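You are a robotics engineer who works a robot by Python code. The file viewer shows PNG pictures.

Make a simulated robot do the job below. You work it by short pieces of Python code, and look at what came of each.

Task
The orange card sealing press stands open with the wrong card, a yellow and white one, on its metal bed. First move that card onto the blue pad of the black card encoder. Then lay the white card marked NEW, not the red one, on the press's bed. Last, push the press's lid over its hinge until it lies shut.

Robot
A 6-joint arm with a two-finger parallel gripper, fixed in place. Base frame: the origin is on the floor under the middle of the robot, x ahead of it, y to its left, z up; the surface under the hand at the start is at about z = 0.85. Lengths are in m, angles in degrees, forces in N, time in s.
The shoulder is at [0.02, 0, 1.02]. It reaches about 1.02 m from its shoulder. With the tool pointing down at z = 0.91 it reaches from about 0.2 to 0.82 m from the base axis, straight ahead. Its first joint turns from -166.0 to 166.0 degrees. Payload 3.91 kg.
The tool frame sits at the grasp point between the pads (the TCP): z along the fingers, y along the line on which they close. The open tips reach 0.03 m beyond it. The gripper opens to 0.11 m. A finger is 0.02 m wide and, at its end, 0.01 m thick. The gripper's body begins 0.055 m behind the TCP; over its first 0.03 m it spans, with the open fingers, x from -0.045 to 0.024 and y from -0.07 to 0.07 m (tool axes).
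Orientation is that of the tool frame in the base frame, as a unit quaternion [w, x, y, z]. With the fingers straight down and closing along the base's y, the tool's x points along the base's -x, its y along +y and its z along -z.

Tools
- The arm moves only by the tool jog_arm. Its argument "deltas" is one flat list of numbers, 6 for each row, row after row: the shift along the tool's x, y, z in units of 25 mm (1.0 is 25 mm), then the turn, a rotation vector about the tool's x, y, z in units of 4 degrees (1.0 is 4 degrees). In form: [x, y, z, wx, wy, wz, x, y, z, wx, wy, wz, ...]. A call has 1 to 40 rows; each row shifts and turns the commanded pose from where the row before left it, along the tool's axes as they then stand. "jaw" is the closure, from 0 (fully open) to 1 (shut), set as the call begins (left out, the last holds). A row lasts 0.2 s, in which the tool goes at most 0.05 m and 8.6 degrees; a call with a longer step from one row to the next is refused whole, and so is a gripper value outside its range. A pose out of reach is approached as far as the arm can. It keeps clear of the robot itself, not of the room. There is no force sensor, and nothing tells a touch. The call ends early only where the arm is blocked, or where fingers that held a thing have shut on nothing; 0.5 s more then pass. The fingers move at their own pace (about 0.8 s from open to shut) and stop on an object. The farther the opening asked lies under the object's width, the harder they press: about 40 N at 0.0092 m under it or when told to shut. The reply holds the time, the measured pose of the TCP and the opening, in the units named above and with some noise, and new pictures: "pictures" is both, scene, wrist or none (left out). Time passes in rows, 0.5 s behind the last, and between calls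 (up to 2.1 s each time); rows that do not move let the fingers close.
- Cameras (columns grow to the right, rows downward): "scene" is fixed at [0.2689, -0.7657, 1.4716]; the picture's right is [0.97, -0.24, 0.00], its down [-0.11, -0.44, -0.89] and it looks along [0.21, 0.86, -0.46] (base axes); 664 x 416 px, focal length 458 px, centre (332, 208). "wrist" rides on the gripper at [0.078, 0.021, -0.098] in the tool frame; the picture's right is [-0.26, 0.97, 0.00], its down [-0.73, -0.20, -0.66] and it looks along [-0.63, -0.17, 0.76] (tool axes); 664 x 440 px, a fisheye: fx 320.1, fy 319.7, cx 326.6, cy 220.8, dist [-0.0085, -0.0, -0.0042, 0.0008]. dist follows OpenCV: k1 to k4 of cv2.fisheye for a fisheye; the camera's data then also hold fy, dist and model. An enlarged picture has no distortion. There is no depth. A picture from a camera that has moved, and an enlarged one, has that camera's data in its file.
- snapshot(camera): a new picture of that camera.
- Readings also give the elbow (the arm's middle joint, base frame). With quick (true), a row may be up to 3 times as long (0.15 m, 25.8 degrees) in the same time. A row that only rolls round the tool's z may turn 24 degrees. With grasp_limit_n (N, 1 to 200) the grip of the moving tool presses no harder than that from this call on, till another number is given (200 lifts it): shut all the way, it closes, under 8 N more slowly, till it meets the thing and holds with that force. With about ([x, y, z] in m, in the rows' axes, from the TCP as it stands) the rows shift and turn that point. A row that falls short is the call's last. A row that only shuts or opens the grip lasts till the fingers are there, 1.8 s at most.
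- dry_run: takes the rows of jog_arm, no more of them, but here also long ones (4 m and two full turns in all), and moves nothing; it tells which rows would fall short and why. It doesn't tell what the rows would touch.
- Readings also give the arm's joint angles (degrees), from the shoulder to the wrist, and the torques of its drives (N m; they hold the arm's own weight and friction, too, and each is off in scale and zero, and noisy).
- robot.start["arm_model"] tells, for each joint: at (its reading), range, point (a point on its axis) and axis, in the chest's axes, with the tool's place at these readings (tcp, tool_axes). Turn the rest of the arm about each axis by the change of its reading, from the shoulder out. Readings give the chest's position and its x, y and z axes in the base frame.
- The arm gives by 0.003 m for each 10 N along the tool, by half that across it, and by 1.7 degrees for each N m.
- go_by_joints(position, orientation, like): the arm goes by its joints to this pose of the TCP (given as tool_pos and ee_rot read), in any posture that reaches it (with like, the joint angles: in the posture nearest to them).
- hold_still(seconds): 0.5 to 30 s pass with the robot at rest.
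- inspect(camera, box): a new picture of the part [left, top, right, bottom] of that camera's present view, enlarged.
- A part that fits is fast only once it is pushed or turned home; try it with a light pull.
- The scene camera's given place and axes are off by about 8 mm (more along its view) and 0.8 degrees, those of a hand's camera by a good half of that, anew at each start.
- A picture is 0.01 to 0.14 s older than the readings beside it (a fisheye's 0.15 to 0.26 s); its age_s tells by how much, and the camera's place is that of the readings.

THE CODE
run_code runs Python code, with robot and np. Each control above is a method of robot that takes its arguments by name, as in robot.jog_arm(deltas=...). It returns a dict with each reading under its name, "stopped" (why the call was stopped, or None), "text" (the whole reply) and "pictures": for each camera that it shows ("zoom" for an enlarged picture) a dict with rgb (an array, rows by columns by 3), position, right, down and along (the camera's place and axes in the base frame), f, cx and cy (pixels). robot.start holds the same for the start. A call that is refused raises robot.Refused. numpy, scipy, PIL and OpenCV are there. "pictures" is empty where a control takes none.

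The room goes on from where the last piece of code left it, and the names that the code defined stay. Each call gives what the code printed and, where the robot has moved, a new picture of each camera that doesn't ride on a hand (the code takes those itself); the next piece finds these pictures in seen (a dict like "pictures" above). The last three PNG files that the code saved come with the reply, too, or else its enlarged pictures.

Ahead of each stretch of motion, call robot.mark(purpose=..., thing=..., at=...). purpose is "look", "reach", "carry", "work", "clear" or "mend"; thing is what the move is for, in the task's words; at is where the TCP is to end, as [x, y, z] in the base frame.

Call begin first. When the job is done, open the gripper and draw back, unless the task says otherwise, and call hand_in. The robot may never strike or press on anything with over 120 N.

Request:
begin()

```text
The code runs in /workdir/runs/start0.
time: 0.0
tool_pos: [0.367, -0.037, 1.2624]
ee_rot: [0.001, 0.0, 1.0, -0.001]
width: 0.1102
joint angles: [6.0, -2.9, 0.0, 84.5, -0.1, 98.4, -6.0]
joint torques: [-0.73, -8.15, 1.01, -9.98, 0.02, -0.05, 0.03]
elbow: [-0.0319, 0.0033, 1.4379]
chest position: [0.0007, 0.0, 1.0205]
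chest axes: [[1.0, 0.0, 0.0], [0.0, 1.0, 0.0], [0.0, 0.0, 1.0]]
at 0 s; pictures: scene
```

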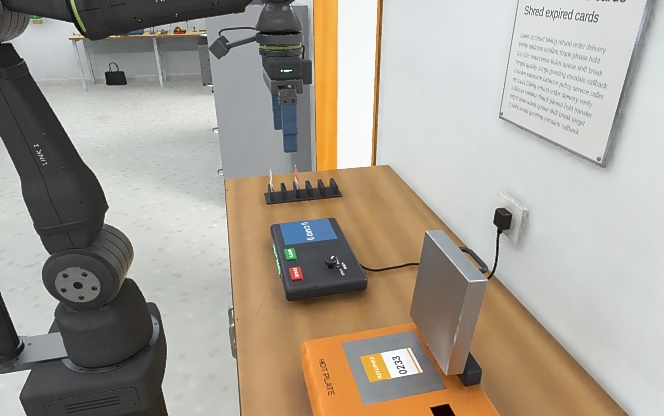

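```python
print(robot.start.keys())
print(robot.start['text'])
print(robot.start['arm_model'])
from PIL import Image
def save(p,name,scale=1):
    im=Image.fromarray(p['rgb'])
    if scale!=1: im=im.resize((int(im.width*scale),int(im.height*scale)),Image.LANCZOS)
    im.save(name)
def meta(p): return {k:v for k,v in p.items() if k!='rgb'}
s0=robot.snapshot(camera='scene')['pictures']['scene']
w0=robot.snapshot(camera='wrist')['pictures']['wrist']
print(meta(s0));print(meta(w0))
save(s0,'s0.png',2);save(w0,'w0.png',2)
```

```text
dict_keys(['stopped', 'text', 'time', 'tool_pos', 'ee_rot', 'width', 'joint angles', 'joint torques', 'elbow', 'chest position', 'chest axes', 'pictures', 'arm_model'])
time: 0.0
tool_pos: [0.367, -0.037, 1.2624]
ee_rot: [0.001, 0.0, 1.0, -0.001]
width: 0.1102
joint angles: [6.0, -2.9, 0.0, 84.5, -0.1, 98.4, -6.0]
joint torques: [-0.73, -8.15, 1.01, -9.98, 0.02, -0.05, 0.03]
elbow: [-0.0319, 0.0033, 1.4379]
chest position: [0.0007, 0.0, 1.0205]
chest axes: [[1.0, 0.0, 0.0], [0.0, 1.0, 0.0], [0.0, 0.0, 1.0]]
{'at': [6.02, -2.95, 0.0, 84.45, -0.06, 98.41, -6.01], 'range': [[-164.0, 164.0], [-84.0, 118.0], [0.0, 0.0], [2.0, 152.0], [-164.0, 164.0], [-115.0, 115.0], [-172.0, 172.0]], 'point': [[0.02, 0.0, -0.17], [0.02, 0.0, 0.0], [0.0136, 0.0007, 0.1258], [-0.0313, 0.0054, 0.4179], [0.099, -0.0083, 0.4071], [0.3666, -0.0365, 0.4473], [0.3667, -0.0366, 0.3773]], 'axis': [[0.0, 0.0, -1.0], [0.1049, 0.9945, 0.0], [0.0, 0.0, 0.0], [0.1049, 0.9945, 0.0], [0.9836, -0.1037, 0.1477], [0.105, 0.9945, -0.0011], [0.0014, -0.0013, -1.0]], 'slides': [False, False, False, False, False, False, False], 'tcp': [0.3669, -0.0368, 0.2423], 'tool_axes': [[-1.0, 0.0003, -0.0014], [0.0003, 1.0, -0.0013], [0.0014, -0.0013, -1.0]]}
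{'position': array([ 0.2689, -0.7657,  1.4716]), 'right': array([ 0.9707, -0.2402,  0.    ]), 'down': array([-0.1095, -0.4425, -0.8901]), 'along': array([ 0.2138,  0.864 , -0.4558]), 'f': 457.8, 'cx': 332.0, 'cy': 208.0, 'age_s': 0.046}
{'position': array([ 0.2892, -0.0147,  1.3583]), 'right': array([0.2574, 0.9663, 0.    ]), 'down': array([ 0.729 , -0.1942,  0.6563]), 'along': array([ 0.6342, -0.1688, -0.7545]), 'f': 320.1, 'cx': 326.6, 'cy': 220.8, 'fy': 319.7, 'dist': array([-0.0085, -0.    , -0.0042,  0.0008]), 'model': 'fisheye', 'age_s': 0.202}
at 0 s; pictures: s0.png, w0.png
```

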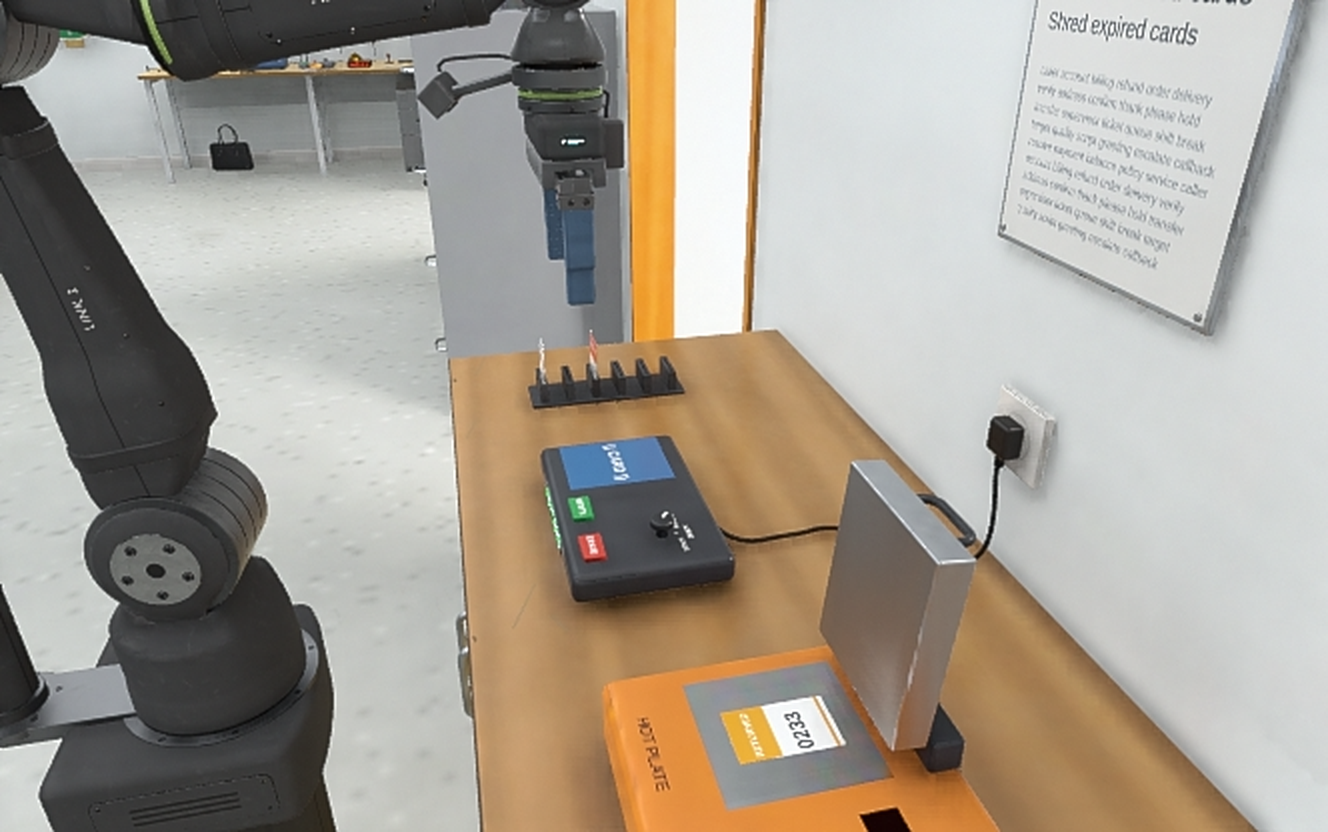

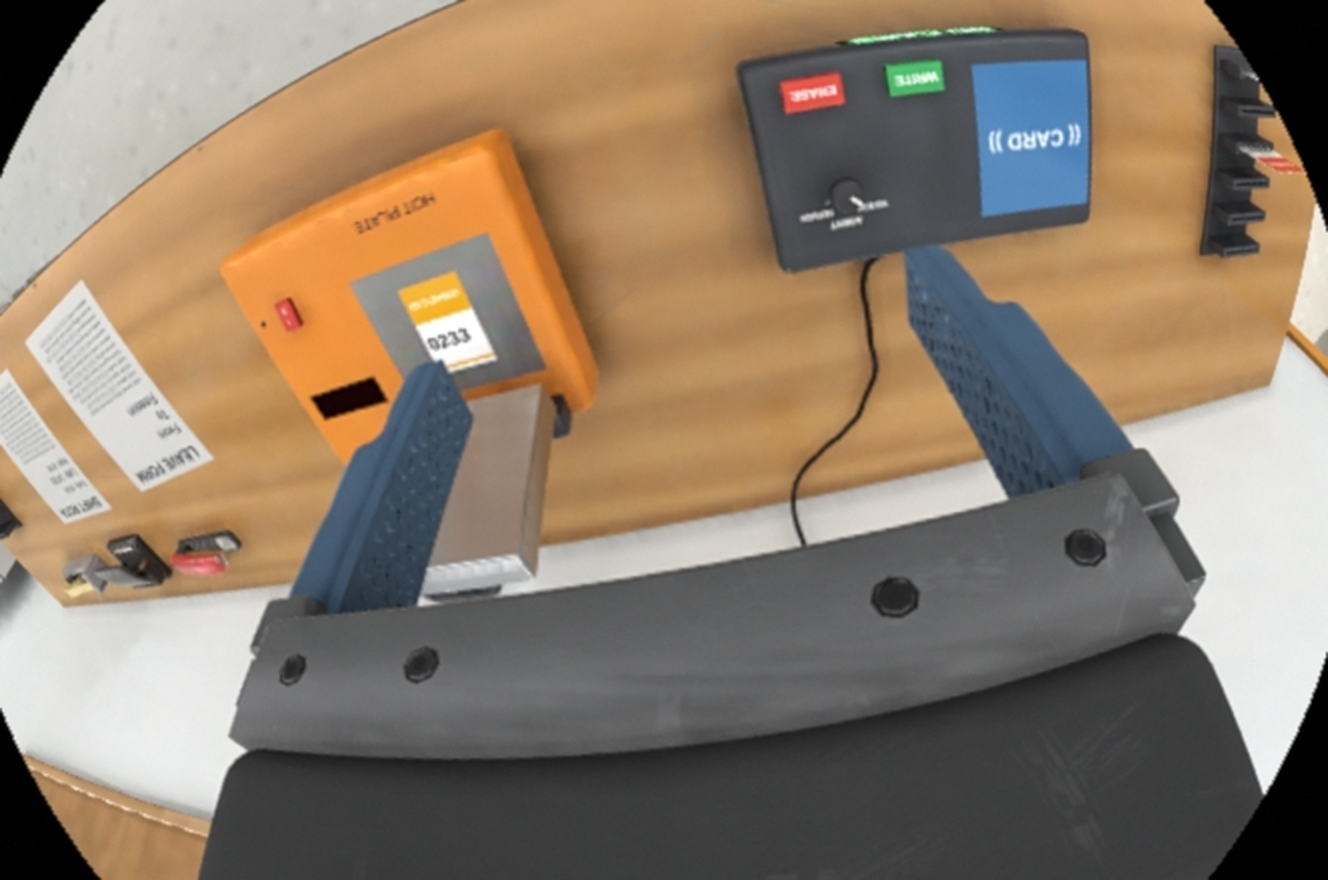

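```python
def insp(cam,box,name):
    r=robot.inspect(camera=cam,box=box)
    p=r['pictures']['zoom']
    save(p,name)
    print(name,p['rgb'].shape,meta(p))
    return p
sz_press=insp('scene',[290,220,520,416],'a.png')
sz_rack=insp('scene',[250,150,360,220],'b.png')
sz_enc=insp('scene',[255,205,385,310],'c.png')
```

```text
a.png (416, 664, 3) {'position': array([ 0.2689, -0.7657,  1.4716]), 'right': array([ 0.9707, -0.2402,  0.    ]), 'down': array([-0.1095, -0.4425, -0.8901]), 'along': array([ 0.2138,  0.864 , -0.4558]), 'f': 971.7, 'cx': 177.1, 'cy': -25.5, 'age_s': 0.046}
b.png (416, 664, 3) {'position': array([ 0.2689, -0.7657,  1.4716]), 'right': array([ 0.9707, -0.2402,  0.    ]), 'down': array([-0.1095, -0.4425, -0.8901]), 'along': array([ 0.2138,  0.864 , -0.4558]), 'f': 2720.9, 'cx': 492.5, 'cy': 344.7, 'age_s': 0.046}
c.png (416, 664, 3) {'position': array([ 0.2689, -0.7657,  1.4716]), 'right': array([ 0.9707, -0.2402,  0.    ]), 'down': array([-0.1095, -0.4425, -0.8901]), 'along': array([ 0.2138,  0.864 , -0.4558]), 'f': 1813.9, 'cx': 379.5, 'cy': 11.9, 'age_s': 0.046}
at 0 s; pictures: a.png, b.png, c.png
```

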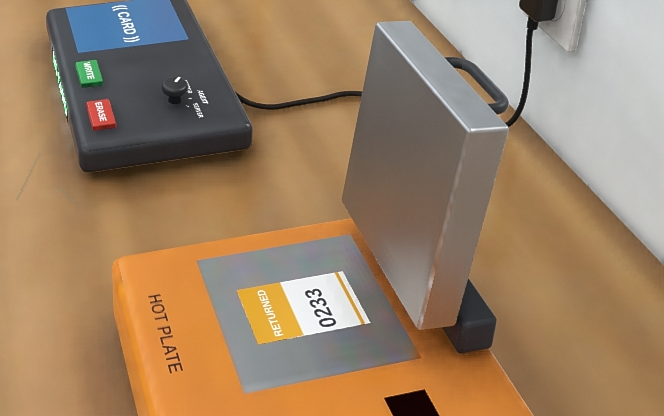

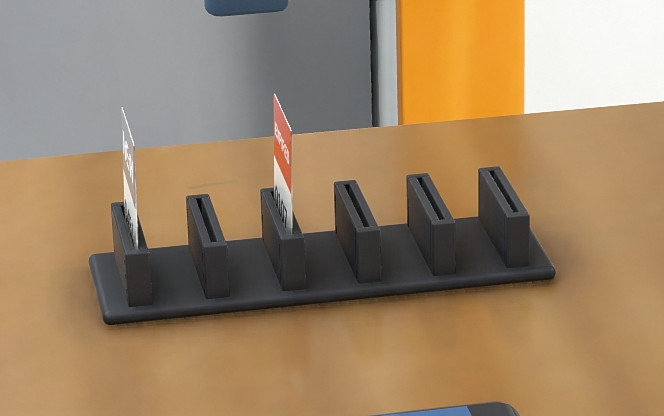

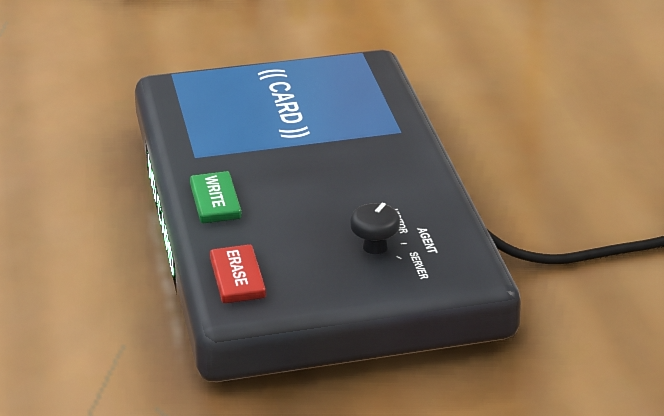

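```python
sz_card=insp('scene',[338,325,450,410],'a.png')
wz_press=insp('wrist',[160,95,290,215],'b.png')
wz_enc=insp('wrist',[360,5,560,145],'c.png')
```

```text
a.png (416, 664, 3) {'position': array([ 0.2689, -0.7657,  1.4716]), 'right': array([ 0.9707, -0.2402,  0.    ]), 'down': array([-0.1095, -0.4425, -0.8901]), 'along': array([ 0.2138,  0.864 , -0.4558]), 'f': 2240.7, 'cx': 28.6, 'cy': -572.6, 'age_s': 0.046}
b.png (664, 664, 3) {'position': array([ 0.2892, -0.0147,  1.3583]), 'right': array([0.2574, 0.9663, 0.    ]), 'down': array([ 0.729 , -0.1942,  0.6563]), 'along': array([ 0.6342, -0.1688, -0.7545]), 'f': 1334.2, 'cx': 817.0, 'cy': 653.1, 'age_s': 0.202}
c.png (664, 664, 3) {'position': array([ 0.2892, -0.0147,  1.3583]), 'right': array([0.2574, 0.9663, 0.    ]), 'down': array([ 0.729 , -0.1942,  0.6563]), 'along': array([ 0.6342, -0.1688, -0.7545]), 'f': 631.9, 'cx': -67.7, 'cy': 747.0, 'age_s': 0.202}
at 0 s; pictures: a.png, b.png, c.png
```

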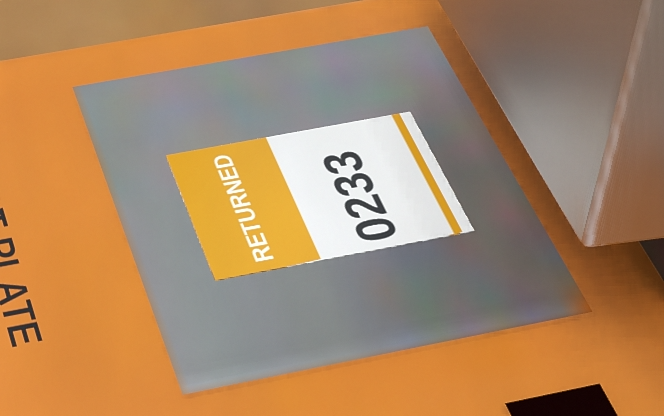

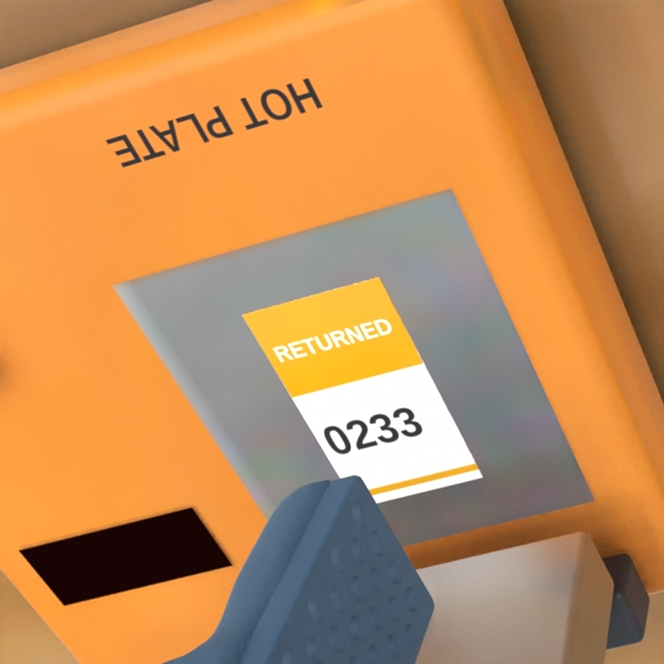

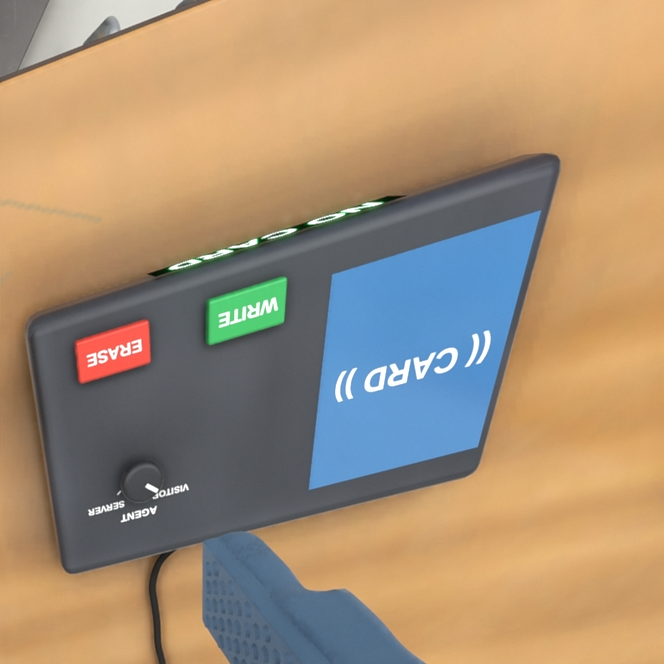

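```python
import cv2
from scipy.spatial.transform import Rotation as Rot
np.set_printoptions(precision=4,suppress=True,linewidth=150)
def ray(p,uv):
    u,v=uv
    if p.get('model')=='fisheye':
        K=np.array([[p['f'],0,p['cx']],[0,p['fy'],p['cy']],[0,0,1]])
        xd=(u-p['cx'])/p['f']; yd=(v-p['cy'])/p['fy']; td=np.hypot(xd,yd); t=td; k=p['dist']
        for _ in range(20):
            t=td/(1+k[0]*t**2+k[1]*t**4+k[2]*t**6+k[3]*t**8)
        c=np.array([np.sin(t)*xd/td,np.sin(t)*yd/td,np.cos(t)])
    else:
        c=np.array([(u-p['cx'])/p['f'],(v-p['cy'])/p['f'],1.0])
    d=c[0]*np.array(p['right'])+c[1]*np.array(p['down'])+c[2]*np.array(p['along'])
    return np.array(p['position'],float),d/np.linalg.norm(d)
def proj(p,X):
    d=np.array(X)-p['position']; c=np.array([d@p['right'],d@p['down'],d@p['along']])
    if p.get('model')=='fisheye':
        r=np.hypot(c[0],c[1]); t=np.arctan2(r,c[2]);k=p['dist']
        td=t*(1+k[0]*t**2+k[1]*t**4+k[2]*t**6+k[3]*t**8)
        return np.array([p['cx']+p['f']*td*c[0]/r,p['cy']+p['fy']*td*c[1]/r])
    return np.array([p['cx']+p['f']*c[0]/c[2],p['cy']+p['f']*c[1]/c[2]])
def tri(*obs):
    A=np.zeros((3,3));b=np.zeros(3);rs=[]
    for p,uv in obs:
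        o,d=ray(p,uv);M=np.eye(3)-np.outer(d,d);A+=M;b+=M@o;rs.append((o,M))
    X=np.linalg.solve(A,b)
    return X,[round(float(np.linalg.norm(M@(X-o))),4) for o,M in rs]
def onz(p,uv,z):
    o,d=ray(p,uv);return o+d*(z-o[2])/d[2]
pairs={'bed_fl':((sz_card,(73,87)),(wz_press,(453,189))),
'bed_fr':((sz_card,(182,395)),(wz_press,(112,285))),
'bed_bl':((sz_card,(429,26)),(wz_press,(594,500))),
'card_fl':((sz_card,(166,155)),(wz_press,(380,277))),
'card_fr':((sz_card,(216,280)),(wz_press,(242,314))),
'card_bl':((sz_card,(410,111)),(wz_press,(483,477))),
'pad_fl':((sz_enc,(171,74)),(wz_enc,(541,210))),
'pad_fr':((sz_enc,(195,158)),(wz_enc,(332,274))),
'pad_bl':((sz_enc,(363,53)),(wz_enc,(478,447))),
'pad_br':((sz_enc,(402,132)),(wz_enc,(309,490))),
}
for k,v in pairs.items(): print(k,*tri(*v))
```

```text
bed_fl [ 0.4313 -0.1846  0.9002] [0.0025, 0.0025]
bed_fr [ 0.4305 -0.3195  0.9017] [0.0035, 0.0035]
bed_bl [ 0.5669 -0.1847  0.8996] [0.0024, 0.0024]
card_fl [ 0.454  -0.224   0.9008] [0.0027, 0.0027]
card_fr [ 0.4537 -0.28    0.9014] [0.0029, 0.0029]
card_bl [ 0.5436 -0.2238  0.9004] [0.003, 0.003]
pad_fl [0.3911 0.3386 0.8585] [0.0019, 0.0019]
pad_fr [0.3905 0.2196 0.8619] [0.0012, 0.0012]
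pad_bl [0.5308 0.3434 0.8548] [0.0005, 0.0005]
pad_br [0.5287 0.2224 0.8601] [0.0001, 0.0001]
at 0 s; pictures: none, as the robot has not moved
```

```python
wz_fL0=insp('wrist',[165,160,275,270],'a.png')
wz_fR0=insp('wrist',[425,105,535,215],'b.png')
wz_rack0=insp('wrist',[570,10,664,140],'c.png')
```

```text
a.png (664, 664, 3) {'position': array([ 0.2892, -0.0147,  1.3583]), 'right': array([0.2574, 0.9663, 0.    ]), 'down': array([ 0.729 , -0.1942,  0.6563]), 'along': array([ 0.6342, -0.1688, -0.7545]), 'f': 1662.4, 'cx': 934.2, 'cy': 366.0, 'age_s': 0.202}
b.png (664, 664, 3) {'position': array([ 0.2892, -0.0147,  1.3583]), 'right': array([0.2574, 0.9663, 0.    ]), 'down': array([ 0.729 , -0.1942,  0.6563]), 'along': array([ 0.6342, -0.1688, -0.7545]), 'f': 1341.3, 'cx': -426.2, 'cy': 647.7, 'age_s': 0.202}
c.png (664, 664, 3) {'position': array([ 0.2892, -0.0147,  1.3583]), 'right': array([0.2574, 0.9663, 0.    ]), 'down': array([ 0.729 , -0.1942,  0.6563]), 'along': array([ 0.6342, -0.1688, -0.7545]), 'f': 365.7, 'cx': -120.4, 'cy': 784.1, 'age_s': 0.202}
at 0 s; pictures: a.png, b.png, c.png
```

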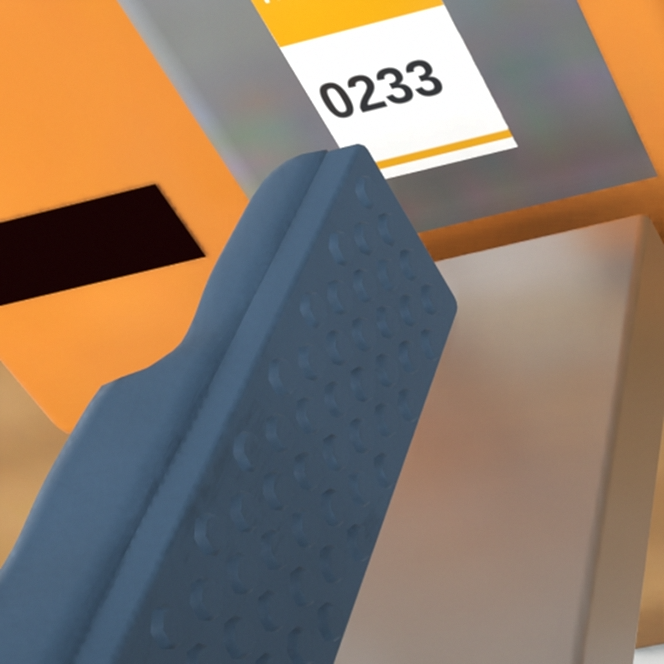

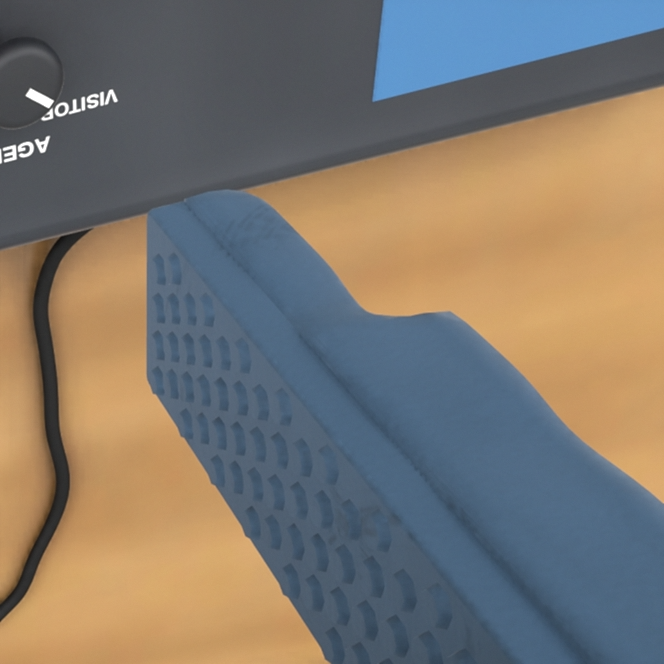

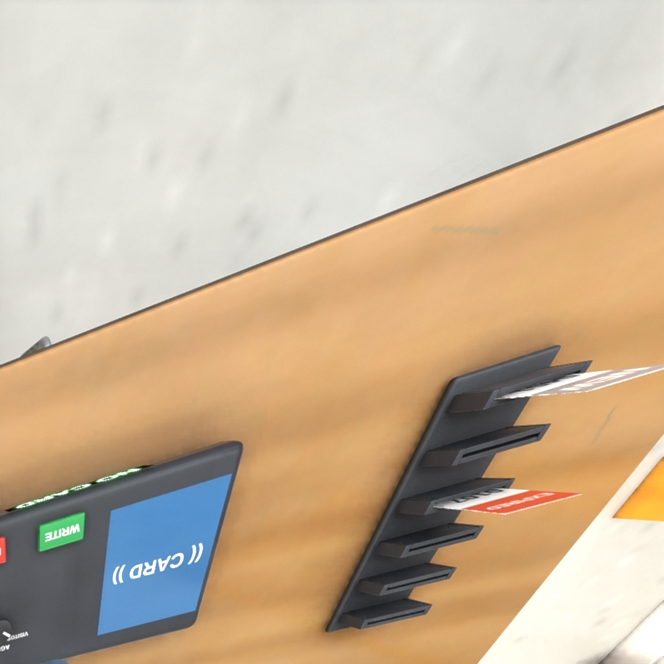

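```python
sz_grip0=insp('scene',[200,0,340,160],'a.png')
sz_fing0=insp('scene',[250,88,320,158],'b.png')
sz_lid=insp('scene',[400,220,510,395],'c.png')
```

```text
a.png (416, 664, 3) {'position': array([ 0.2689, -0.7657,  1.4716]), 'right': array([ 0.9707, -0.2402,  0.    ]), 'down': array([-0.1095, -0.4425, -0.8901]), 'along': array([ 0.2138,  0.864 , -0.4558]), 'f': 1190.4, 'cx': 493.2, 'cy': 540.8, 'age_s': 0.046}
b.png (416, 664, 3) {'position': array([ 0.2689, -0.7657,  1.4716]), 'right': array([ 0.9707, -0.2402,  0.    ]), 'down': array([-0.1095, -0.4425, -0.8901]), 'along': array([ 0.2138,  0.864 , -0.4558]), 'f': 2720.9, 'cx': 611.3, 'cy': 713.1, 'age_s': 0.046}
c.png (416, 664, 3) {'position': array([ 0.2689, -0.7657,  1.4716]), 'right': array([ 0.9707, -0.2402,  0.    ]), 'down': array([-0.1095, -0.4425, -0.8901]), 'along': array([ 0.2138,  0.864 , -0.4558]), 'f': 1088.3, 'cx': 39.6, 'cy': -28.5, 'age_s': 0.046}
at 0 s; pictures: a.png, b.png, c.png
```

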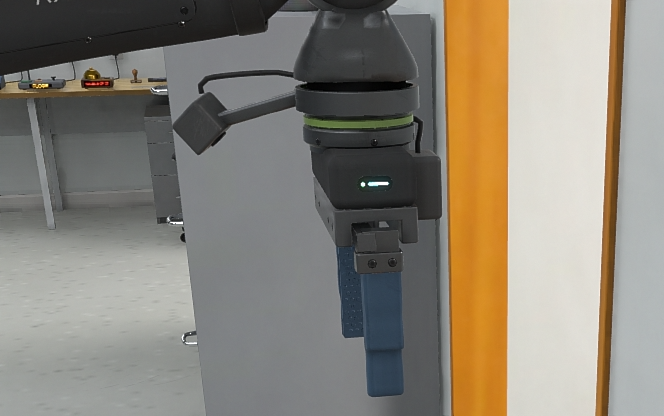

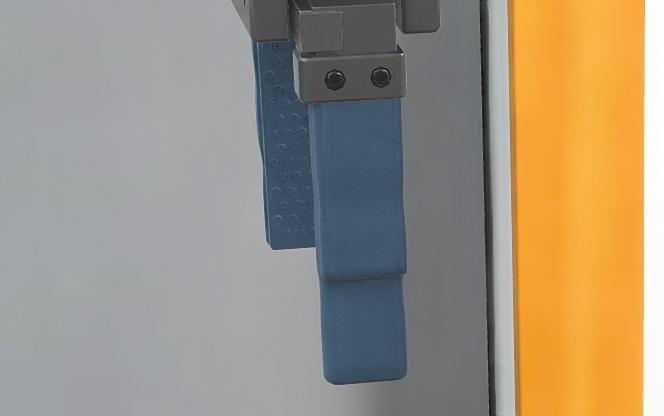

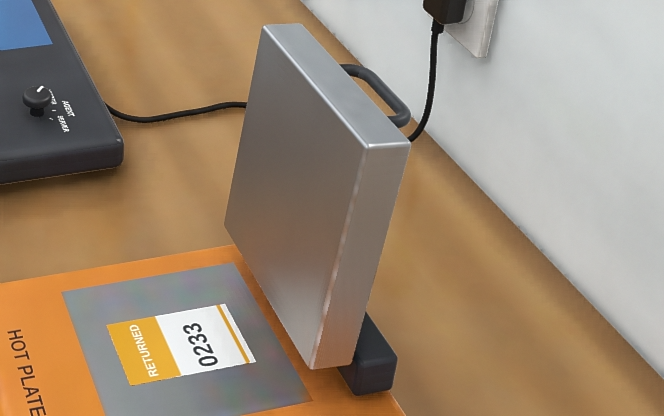

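```python
def Rq(q): return Rot.from_quat([q[1],q[2],q[3],q[0]])
st=robot.start
P0=np.array(st['tool_pos']);R0=Rq(st['ee_rot'])
for sy,pz in((-1,wz_fL0),(1,wz_fR0)):
    for sx in (1,-1):
        X=P0+R0.apply([0.01*sx,0.055*sy,0.03])
        print(sy,sx,proj(pz,X),proj(sz_fing0,X),proj(sz_fing0,X+[0,sy*0.01,0]))
# lid
for uv in [(367,146),(410,143),(312,370),(352,364)]:
    o,d=ray(sz_lid,uv); print(uv,o+d*(-0.327-o[1])/d[1])
for uv in [(122,107),(134,137),(274,94),(292,125)]:
    print(uv,onz(sz_rack,uv,0.942))
for uv in [(104,324),(556,277)]:
    print(uv,onz(sz_rack,uv,0.85))
print(onz(s0,(225,180),0.85),onz(s0,(240,410),0.85),onz(s0,(388,165),0.85),onz(s0,(630,410),0.85))
RD=Rot.from_matrix(np.diag([-1.,1,-1]))
cmdP=P0.copy();cmdR=R0
def rows_from(poses,P=None,R=None):
    P=cmdP.copy() if P is None else P.copy(); R=cmdR if R is None else R
    out=[]
    for p,r in poses:
        out+=list(R.inv().apply(np.array(p)-P)/0.025)+list(np.degrees((R.inv()*r).as_rotvec())/4)
        P=np.array(p);R=r
    return [float(x) for x in out]
r=robot.dry_run(deltas=rows_from([([0.49,-0.25,1.05],RD),([0.49,-0.25,0.95],RD)]))
print(r)
```

```text
-1 1 [303.6037 167.0226] [319.1038 349.3184] [324.8239 362.0062]
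-1 -1 [404.644  330.7593] [394.8162 343.0075] [401.429  355.5414]
1 1 [ 69.4628 247.3633] [264.332  228.4531] [259.9839 218.8019]
1 -1 [ 73.8204 417.0954] [331.4314 223.52  ] [326.3971 213.9712]
(367, 146) [ 0.5661 -0.327   1.1073]
(410, 143) [ 0.5933 -0.327   1.1046]
(312, 370) [ 0.5537 -0.327   0.9373]
(352, 364) [ 0.5816 -0.327   0.9353]
(122, 107) [0.3966 0.5447 0.942 ]
(134, 137) [0.3976 0.5034 0.942 ]
(274, 94) [0.4757 0.5436 0.942 ]
(292, 125) [0.4773 0.4998 0.942 ]
(104, 324) [0.3742 0.4825 0.85  ]
(556, 277) [0.6117 0.4805 0.85  ]
[0.259  0.7013 0.85  ] [ 0.2472 -0.2404  0.85  ] [0.8414 0.6976 0.85  ] [ 0.853  -0.3903  0.85  ]
{'stopped': None, 'text': 'every row is in reach', 'every row is in reach': '', 'pictures': {}}
at 0 s; pictures: scene
```

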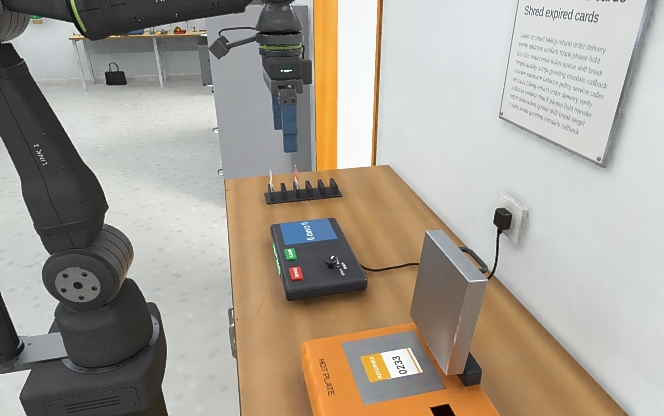

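```python
from scipy.spatial.transform import Slerp
from math import comb
def bez(ctrl,n=200):
    ctrl=np.array(ctrl,float);k=len(ctrl)-1;t=np.linspace(0,1,n)[:,None]
    return sum(comb(k,i)*t**i*(1-t)**(k-i)*ctrl[i] for i in range(k+1))
def sstep(t): t=np.clip(t,0,1); return t*t*(3-2*t)
def timed(Ps,Rs,v=0.04,w=7.0,nmin=3):
    # resample dense path into rows with a smooth speed profile
    Ps=np.array(Ps)
    dp=np.linalg.norm(np.diff(Ps,axis=0),axis=1)/v
    dr=np.array([np.degrees((Rs[i].inv()*Rs[i+1]).magnitude()) for i in range(len(Ps)-1)])/w
    s=np.r_[0,np.cumsum(np.maximum(dp,dr)+1e-9)]
    n=max(nmin,int(np.ceil(s[-1]))+3)
    vel=np.array([min(1,(i+.5)/3,(n-i-.5)/3) for i in range(n)])
    q=np.cumsum(vel)/vel.sum()*s[-1]; q=np.minimum(q,s[-1])
    sl=Slerp(s,Rot.concatenate(list(Rs)))
    return [(np.array([np.interp(x,s,Ps[:,j]) for j in range(3)]),sl(x)) for x in q]
def plan(ctrl,R1=None,v=0.04,w=7.0,rspan=(0,1),nmin=3,P=None,R=None):
    P=cmdP if P is None else P; R=cmdR if R is None else R
    R1=R if R1 is None else R1
    Ps=bez([P]+list(ctrl)); t=np.linspace(0,1,len(Ps))
    sl=Slerp([0,1],Rot.concatenate([R,R1]))
    Rs=[sl(x) for x in sstep((t-rspan[0])/(rspan[1]-rspan[0]))]
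    return timed(Ps,Rs,v,w,nmin)
log=[]
def run(poses,**kw):
    global cmdP,cmdR
    r=robot.jog_arm(deltas=rows_from(poses),**kw)
    cmdP=np.array(poses[-1][0],float);cmdR=poses[-1][1]
    log.append(r)
    print(r['text']); print('stopped',r['stopped'],'cmd',cmdP,'err',np.array(r['tool_pos'])-cmdP,np.degrees((cmdR.inv()*Rq(r['ee_rot'])).as_rotvec()))
    return r
tgt=[0.48,-0.25,1.08]
robot.mark(purpose='reach',thing='yellow and white card',at=tgt)
r1=run(plan([[0.46,-0.22,1.22],tgt],RD),jaw=0.3)
w1=robot.snapshot(camera='wrist')['pictures']['wrist'];save(w1,'w.png',2);print(meta(w1))
```

```text
time: 2.7
tool_pos: [0.4787, -0.2479, 1.0779]
ee_rot: [0.001, 0.0, 1.0, -0.001]
width: 0.0769
joint angles: [28.3, 23.7, 0.0, 81.4, 0.0, 74.8, -28.3]
joint torques: [-1.06, -20.81, 0.92, -8.52, 0.0, -0.08, 0.06]
elbow: [0.1456, -0.0651, 1.4171]
joints allow a turn about the tool's z of: [200.0, -140.0]
chest position: [0.0007, 0.0, 1.0205]
chest axes: [[1.0, 0.0, 0.0], [0.0, 1.0, 0.0], [0.0, 0.0, 1.0]]
stopped None cmd [ 0.48 -0.25  1.08] err [-0.0013  0.0021 -0.0021] [ 0.1146 -0.1146  0.    ]
{'position': array([ 0.3997, -0.225 ,  1.1748]), 'right': array([0.2581, 0.9661, 0.0004]), 'down': array([ 0.728 , -0.1948,  0.6573]), 'along': array([ 0.6351, -0.1694, -0.7536]), 'f': 320.1, 'cx': 326.6, 'cy': 220.8, 'fy': 319.7, 'dist': array([-0.0085, -0.    , -0.0042,  0.0008]), 'model': 'fisheye', 'age_s': 0.2}
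at 3 s; pictures: scene, w.png
```

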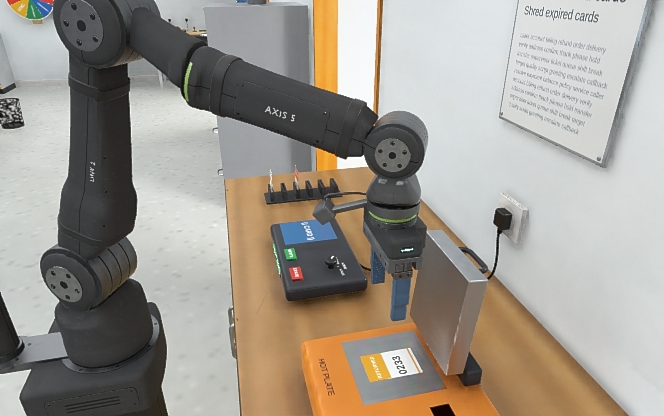

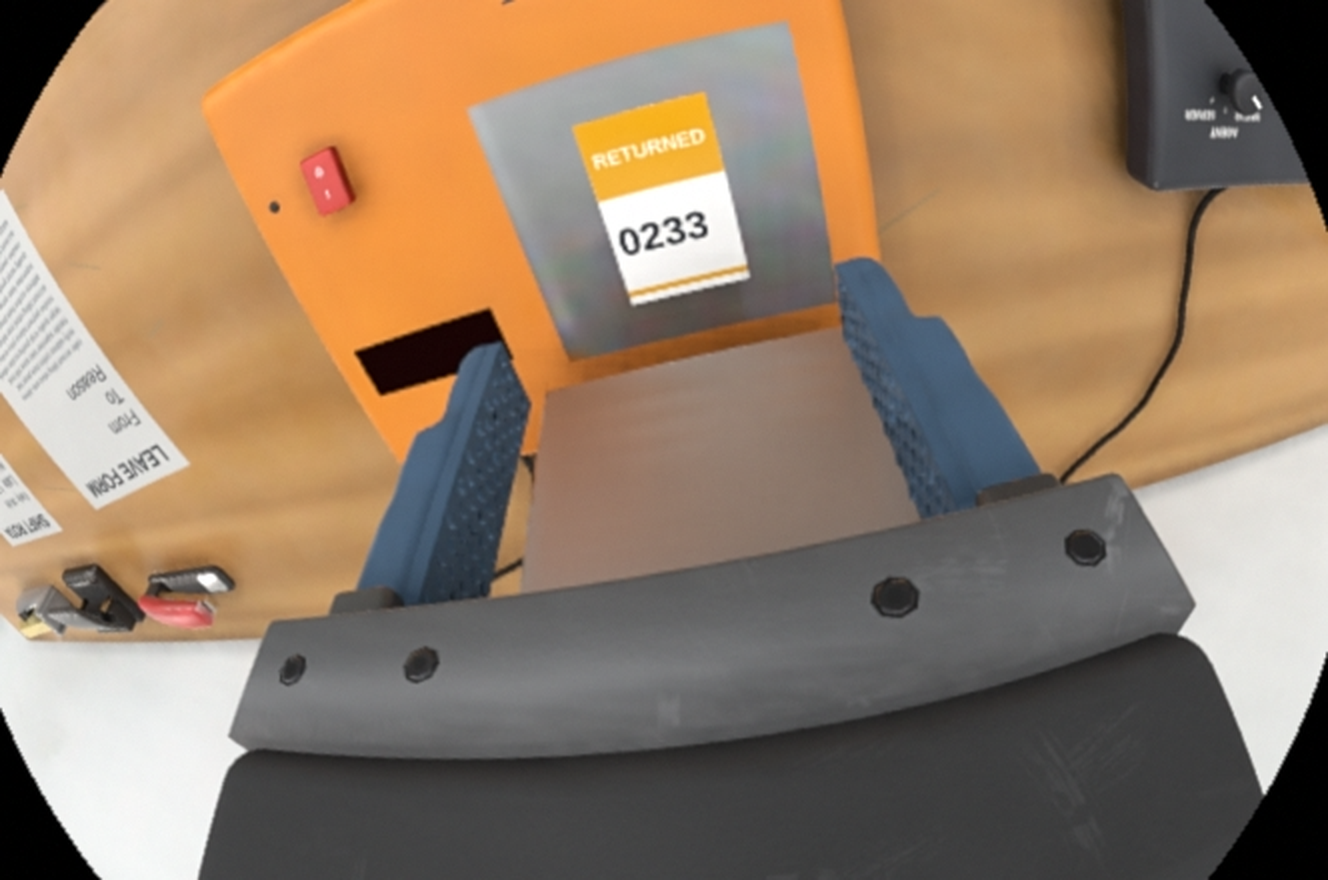

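```python
r=robot.snapshot(camera='wrist');print(r['text'],meta(r['pictures']['wrist']))
wz_card1=insp('wrist',[225,5,425,190],'a.png')
wz_fL1=insp('wrist',[195,155,305,265],'b.png')
wz_fR1=insp('wrist',[395,110,505,220],'c.png')
```

```text
taken {'position': array([ 0.3997, -0.225 ,  1.1748]), 'right': array([0.2581, 0.9661, 0.0004]), 'down': array([ 0.728 , -0.1948,  0.6573]), 'along': array([ 0.6351, -0.1694, -0.7536]), 'f': 320.1, 'cx': 326.6, 'cy': 220.8, 'fy': 319.7, 'dist': array([-0.0085, -0.    , -0.0042,  0.0008]), 'model': 'fisheye', 'age_s': 0.2}
a.png (664, 664, 3) {'position': array([ 0.3997, -0.225 ,  1.1748]), 'right': array([0.2581, 0.9661, 0.0004]), 'down': array([ 0.728 , -0.1948,  0.6573]), 'along': array([ 0.6351, -0.1694, -0.7536]), 'f': 852.2, 'cx': 337.6, 'cy': 732.2, 'age_s': 0.2}
b.png (664, 664, 3) {'position': array([ 0.3997, -0.225 ,  1.1748]), 'right': array([0.2581, 0.9661, 0.0004]), 'down': array([ 0.728 , -0.1948,  0.6573]), 'along': array([ 0.6351, -0.1694, -0.7536]), 'f': 1765.1, 'cx': 783.0, 'cy': 397.3, 'age_s': 0.2}
c.png (664, 664, 3) {'position': array([ 0.3997, -0.225 ,  1.1748]), 'right': array([0.2581, 0.9661, 0.0004]), 'down': array([ 0.728 , -0.1948,  0.6573]), 'along': array([ 0.6351, -0.1694, -0.7536]), 'f': 1507.3, 'cx': -327.5, 'cy': 642.0, 'age_s': 0.2}
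at 3 s; pictures: a.png, b.png, c.png
```

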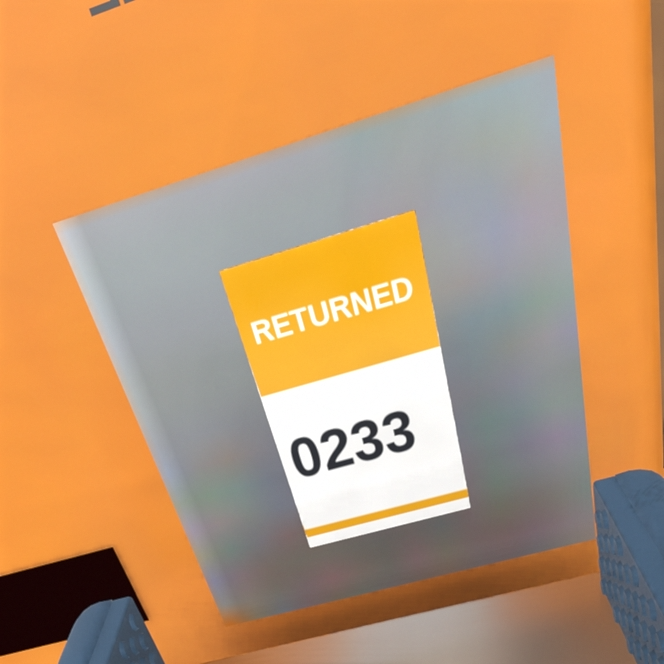

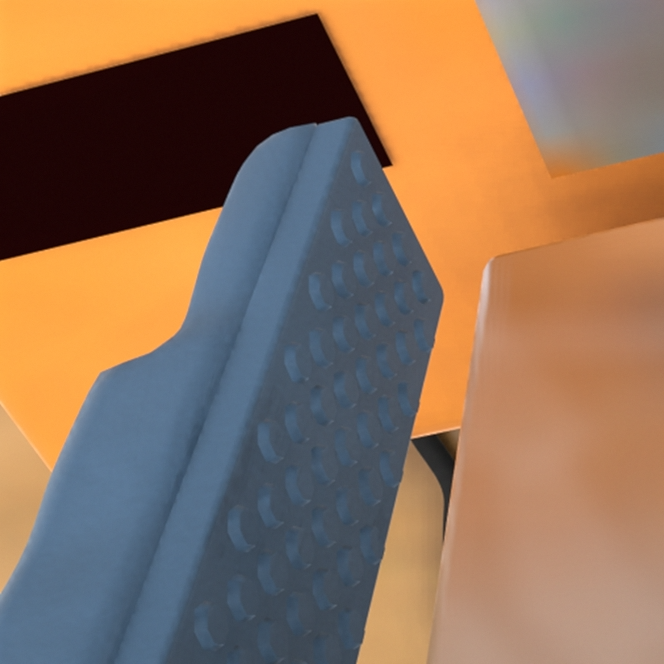

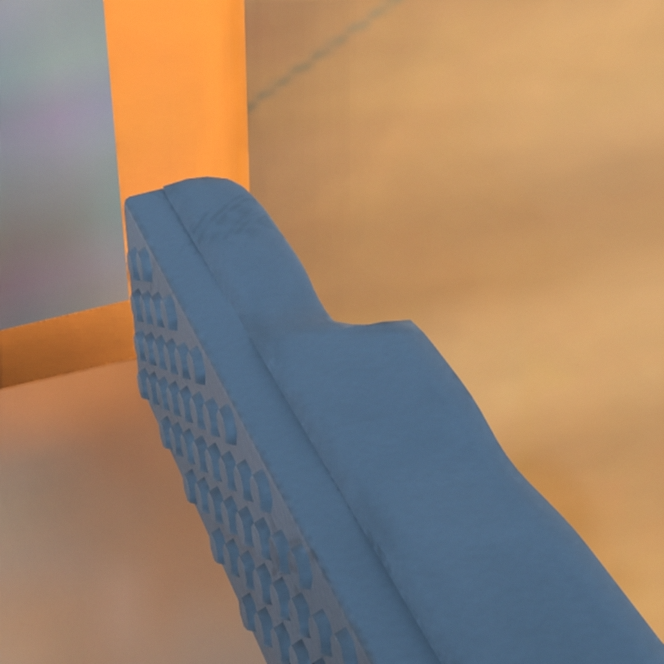

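```python
sz_fing1=insp('scene',[355,258,425,328],'a.png')
wz_lid1=insp('wrist',[160,130,330,300],'b.png')
sz_grip1=insp('scene',[300,120,500,330],'c.png')
```

```text
a.png (416, 664, 3) {'position': array([ 0.2689, -0.7657,  1.4716]), 'right': array([ 0.9707, -0.2402,  0.    ]), 'down': array([-0.1095, -0.4425, -0.8901]), 'along': array([ 0.2138,  0.864 , -0.4558]), 'f': 2720.9, 'cx': -12.7, 'cy': -297.1, 'age_s': 0.045}
b.png (664, 664, 3) {'position': array([ 0.3997, -0.225 ,  1.1748]), 'right': array([0.2581, 0.9661, 0.0004]), 'down': array([ 0.728 , -0.1948,  0.6573]), 'along': array([ 0.6351, -0.1694, -0.7536]), 'f': 1098.4, 'cx': 652.1, 'cy': 355.6, 'age_s': 0.2}
c.png (416, 664, 3) {'position': array([ 0.2689, -0.7657,  1.4716]), 'right': array([ 0.9707, -0.2402,  0.    ]), 'down': array([-0.1095, -0.4425, -0.8901]), 'along': array([ 0.2138,  0.864 , -0.4558]), 'f': 907.0, 'cx': 197.3, 'cy': 174.3, 'age_s': 0.045}
at 3 s; pictures: a.png, b.png, c.png
```

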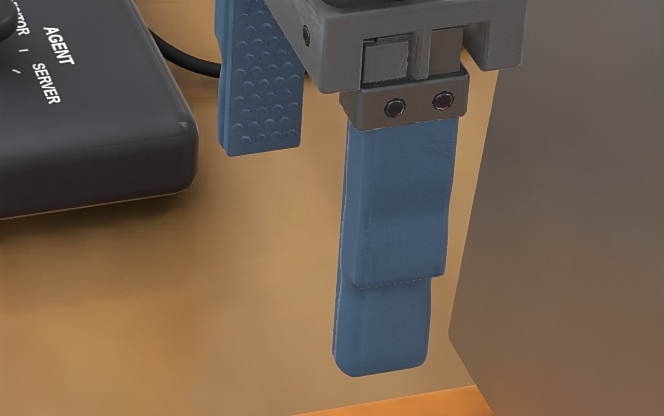

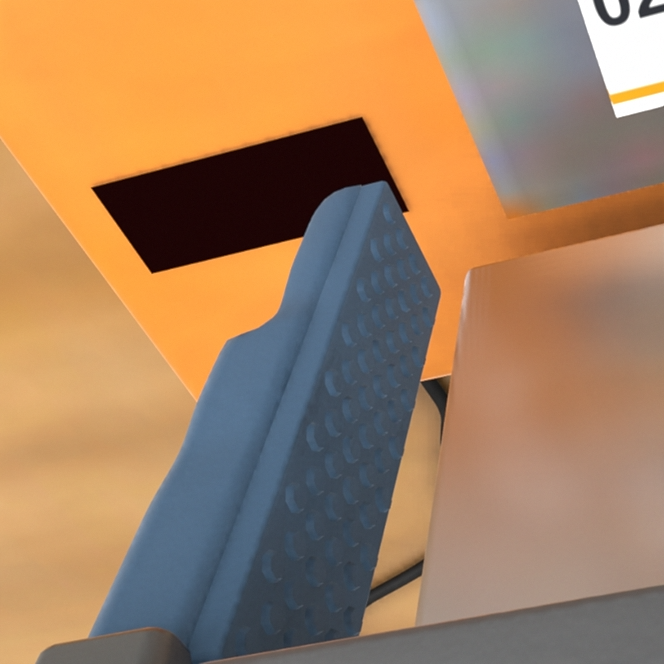

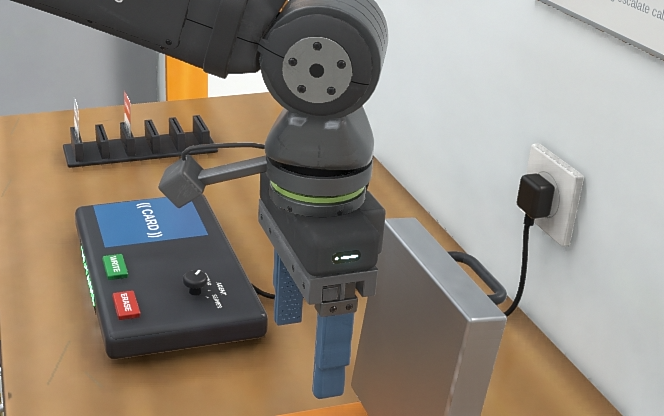

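```python
from scipy.optimize import least_squares
def is_scene(p): return np.allclose(p['position'],s0['position'])
poses={0:(P0,R0,0.1102),1:(np.array(r1['tool_pos']),Rq(r1['ee_rot']),r1['width'])}
OBS=[] # (name,pic,uv,poseid,sigma px)
def add(pic,pid,sig=1.0,**kw):
    for k,uv in kw.items(): OBS.append((k,pic,np.array(uv,float),pid,sig))
add(sz_card,None,1.5,bed_fl=(73,87),bed_fr=(182,395),bed_bl=(429,26),bed_br=(591,311),card_fl=(166,155),card_fr=(216,280),card_bl=(410,111),card_br=(474,231),disp_fl=(505,404),disp_bl=(600,384))
add(wz_press,0,1.0,bed_fl=(453,189),bed_fr=(112,285),bed_bl=(594,500),card_fl=(380,277),card_fr=(242,314),card_bl=(483,477),disp_fl=(193,508),disp_bl=(232,566),disp_fr=(20,550),disp_br=(64,605))
add(wz_card1,1,1.0,bed_fl=(554,56),bed_fr=(53,224),card_fl=(414,211),card_fr=(220,271),card_bl=(470,507),card_br=(310,547),disp_fl=(113,547))
add(wz_lid1,1,1.5,disp_fl=(362,117),disp_fr=(92,187),disp_br=(152,273),disp_bl=(409,211),bed_br=(507,218),card_br=(617,118))
add(sz_enc,None,1.5,pad_fl=(171,74),pad_fr=(195,158),pad_bl=(363,53),pad_br=(402,132))
add(wz_enc,0,1.0,pad_fl=(541,210),pad_fr=(332,274),pad_bl=(478,447),pad_br=(309,490))
FOBS=[] # (pic,pid,sx,sy,uv,sig)
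FOBS+=[(wz_fL0,0,1,-1,(363,144),3),(wz_fL0,0,-1,-1,(459,306),3),(wz_fR0,0,1,1,(148,210),3),(wz_fR0,0,-1,1,(147,380),4)]
FOBS+=[(wz_fL1,1,1,-1,(356,116),3),(wz_fL1,1,-1,-1,(445,294),3),(wz_fR1,1,1,1,(125,197),3),(wz_fR1,1,-1,1,(139,390),6)]
FOBS+=[(sz_fing0,0,1,1,(271,250),2),(sz_fing1,1,1,1,(228,157),2),(sz_fing1,1,-1,1,(300,147),2)]
def corr(p,x6,dpose=None):
    Rm=np.array([p['right'],p['down'],p['along']]).T
    q=dict(p); Rn=Rm@Rot.from_rotvec(x6[3:]).as_matrix(); pos=np.array(p['position'])+Rm@x6[:3]
    if dpose is not None:
        Rn=Rot.from_rotvec(dpose[3:]).as_matrix()@Rn; pos=pos+dpose[:3]
    q['position']=pos;q['right'],q['down'],q['along']=Rn.T
    return q
PLANES=[['bed_fl','bed_fr','bed_bl','bed_br'],['card_fl','card_fr','card_bl','card_br'],['pad_fl','pad_fr','pad_bl','pad_br'],['disp_fl','disp_fr','disp_bl','disp_br']]
DIST=[]
def BA(verbose=True):
    global XW,XS,DP,PT
    names=sorted({o[0] for o in OBS}); pids=sorted(poses)
    x0=[np.zeros(12),[0.009,0.0],np.zeros(6*len(pids))]
    for n in names: x0.append(tri(*[(o[1],o[2]) for o in OBS if o[0]==n])[0])
    x0=np.concatenate(x0)
    def un(x):
        dp={k:x[14+6*i:20+6*i] for i,k in enumerate(pids)}; b=14+6*len(pids)
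        return x[:6],x[6:12],x[12:14],dp,{n:x[b+3*i:b+3*i+3] for i,n in enumerate(names)}
    def res(x):
        xw,xs,ab,dp,pt=un(x);r=[];cache={}
        def cam(p,pid):
            if id(p) not in cache: cache[id(p)]=corr(p,xs) if is_scene(p) else corr(p,xw,dp[pid])
            return cache[id(p)]
        for n,p,uv,pid,sg in OBS: r.append((proj(cam(p,pid),pt[n])-uv)/sg)
        for p,pid,sx,sy,uv,sg in FOBS:
            P,R,w=poses[pid];X=P+R.apply([sx*ab[0],sy*(w/2+ab[1]),0.03])
            r.append((proj(corr(p,xs),X+dp[pid][:3])-uv)/sg if is_scene(p) else (proj(corr(p,xw),X)-uv)/sg)
        r+=[xw[:3]/0.005,xw[3:]/np.radians(.5),xs[:3]/0.01,xs[3:]/np.radians(.8),(ab-[0.009,0])/[0.002,0.001]]
        for k in pids: r+=[dp[k][:3]/0.0004,dp[k][3:]/np.radians(.08)]
        for pl in PLANES:
            z=np.array([pt[n][2] for n in pl]); r.append((z-z.mean())/0.0002)
        for a,b,d in DIST: r.append([(np.linalg.norm(pt[a]-pt[b])-d)/0.0003])
        return np.concatenate(r)
    s=least_squares(res,x0,x_scale=0.001)
    XW,XS,ab,DP,PT=un(s.x)
    sd=un(np.sqrt(np.diag(np.linalg.inv(s.jac.T@s.jac))))
    print('cost',s.cost,len(s.fun)-len(s.x),'max',np.abs(s.fun).max(),np.abs(s.fun).argmax(),'ab',ab);print('W',XW[:3],np.degrees(XW[3:]));print('S',XS[:3],np.degrees(XS[3:]))
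    if verbose:
        for k in DP: print(k,DP[k][:3],np.degrees(DP[k][3:]))
        for n in names: print(n,PT[n],sd[4][n])
def C(p,pid=None): return corr(p,XS) if is_scene(p) else corr(p,XW,DP.get(pid))
BA()
print(np.linalg.norm(PT['card_fl']-PT['card_fr']),np.linalg.norm(PT['card_fl']-PT['card_bl']))
```

```text
cost 16.502411935091935 72 max 1.7298407663894675 94 ab [0.0098 0.0011]
W [-0.0057  0.0039  0.0015] [ 0.3552 -0.3661  0.3097]
S [ 0.0055 -0.0029  0.0139] [ 0.448  -0.6138 -0.1077]
0 [-0.0001  0.0001  0.0001] [-0.0048  0.0232 -0.0143]
1 [ 0.     -0.0001 -0.0001] [-0.0142 -0.0092 -0.006 ]
bed_bl [ 0.5557 -0.1862  0.9194] [0.001  0.0008 0.0011]
bed_br [ 0.5556 -0.3161  0.9194] [0.001  0.0008 0.0011]
bed_fl [ 0.4257 -0.1854  0.9194] [0.0007 0.0007 0.0011]
bed_fr [ 0.4255 -0.3161  0.9194] [0.0008 0.0007 0.0011]
card_bl [ 0.5338 -0.2239  0.9195] [0.0009 0.0007 0.0011]
card_br [ 0.5339 -0.2779  0.9195] [0.0009 0.0008 0.0011]
card_fl [ 0.4478 -0.2239  0.9195] [0.0007 0.0007 0.0011]
card_fr [ 0.4476 -0.2777  0.9195] [0.0008 0.0007 0.0011]
disp_bl [ 0.546  -0.3416  0.9199] [0.001  0.0009 0.0012]
disp_br [ 0.5458 -0.4217  0.9199] [0.001  0.0012 0.0012]
disp_fl [ 0.5162 -0.3414  0.9198] [0.0009 0.0008 0.0012]
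disp_fr [ 0.516  -0.4213  0.9198] [0.001  0.0011 0.0012]
pad_bl [0.5156 0.3103 0.8895] [0.0021 0.0025 0.0026]
pad_br [0.5157 0.2002 0.8895] [0.0019 0.0019 0.0026]
pad_fl [0.385  0.31   0.8895] [0.0016 0.0024 0.0026]
pad_fr [0.3849 0.1998 0.8895] [0.0014 0.0018 0.0026]
0.0538767962054868 0.08595717097592961
at 3 s; pictures: none, as the robot has not moved
```

```python
tgt=[0.491,-0.251,0.959]
robot.mark(purpose='reach',thing='yellow and white card',at=[0.491,-0.251,0.949])
r2=run(plan([[0.491,-0.251,1.03],tgt],RD,v=0.03),jaw=0.38)
poses[2]=(np.array(r2['tool_pos']),Rq(r2['ee_rot']),r2['width'])
wz_card2=insp('wrist',[230,80,450,300],'a.png')
sz_fing2=insp('scene',[345,320,445,400],'b.png')
for n in PLANES[1]: print(n,proj(C(wz_card2),PT[n]))
```

```text
time: 4.7
tool_pos: [0.4887, -0.2499, 0.9584]
ee_rot: [0.0, 0.0, 1.0, 0.0]
width: 0.0681
joint angles: [28.0, 32.6, 0.0, 87.5, 0.0, 59.9, -27.9]
joint torques: [-1.01, -23.24, 0.74, -7.24, -0.03, -0.08, 0.08]
elbow: [0.1961, -0.0958, 1.3884]
joints allow a turn about the tool's z of: [200.0, -140.0]
chest position: [0.0007, 0.0, 1.0205]
chest axes: [[1.0, 0.0, 0.0], [0.0, 1.0, 0.0], [0.0, 0.0, 1.0]]
stopped None cmd [ 0.491 -0.251  0.959] err [-0.0023  0.0011 -0.0006] [0. 0. 0.]
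a.png (664, 664, 3) {'position': array([ 0.4125, -0.2285,  1.0538]), 'right': array([0.2572, 0.9663, 0.    ]), 'down': array([ 0.7295, -0.1941,  0.6558]), 'along': array([ 0.6338, -0.1686, -0.7549]), 'f': 858.6, 'cx': 287.5, 'cy': 432.1, 'age_s': 0.2}
b.png (416, 664, 3) {'position': array([ 0.2689, -0.7657,  1.4716]), 'right': array([ 0.9707, -0.2402,  0.    ]), 'down': array([-0.1095, -0.4425, -0.8901]), 'along': array([ 0.2138,  0.864 , -0.4558]), 'f': 2380.8, 'cx': 4.4, 'cy': -582.4, 'age_s': 0.044}
card_fl [426.3706 -36.6122]
card_fr [75.8126 66.1167]
card_bl [495.0356 414.7738]
card_br [243.1491 466.2338]
at 5 s; pictures: scene, a.png, b.png
```

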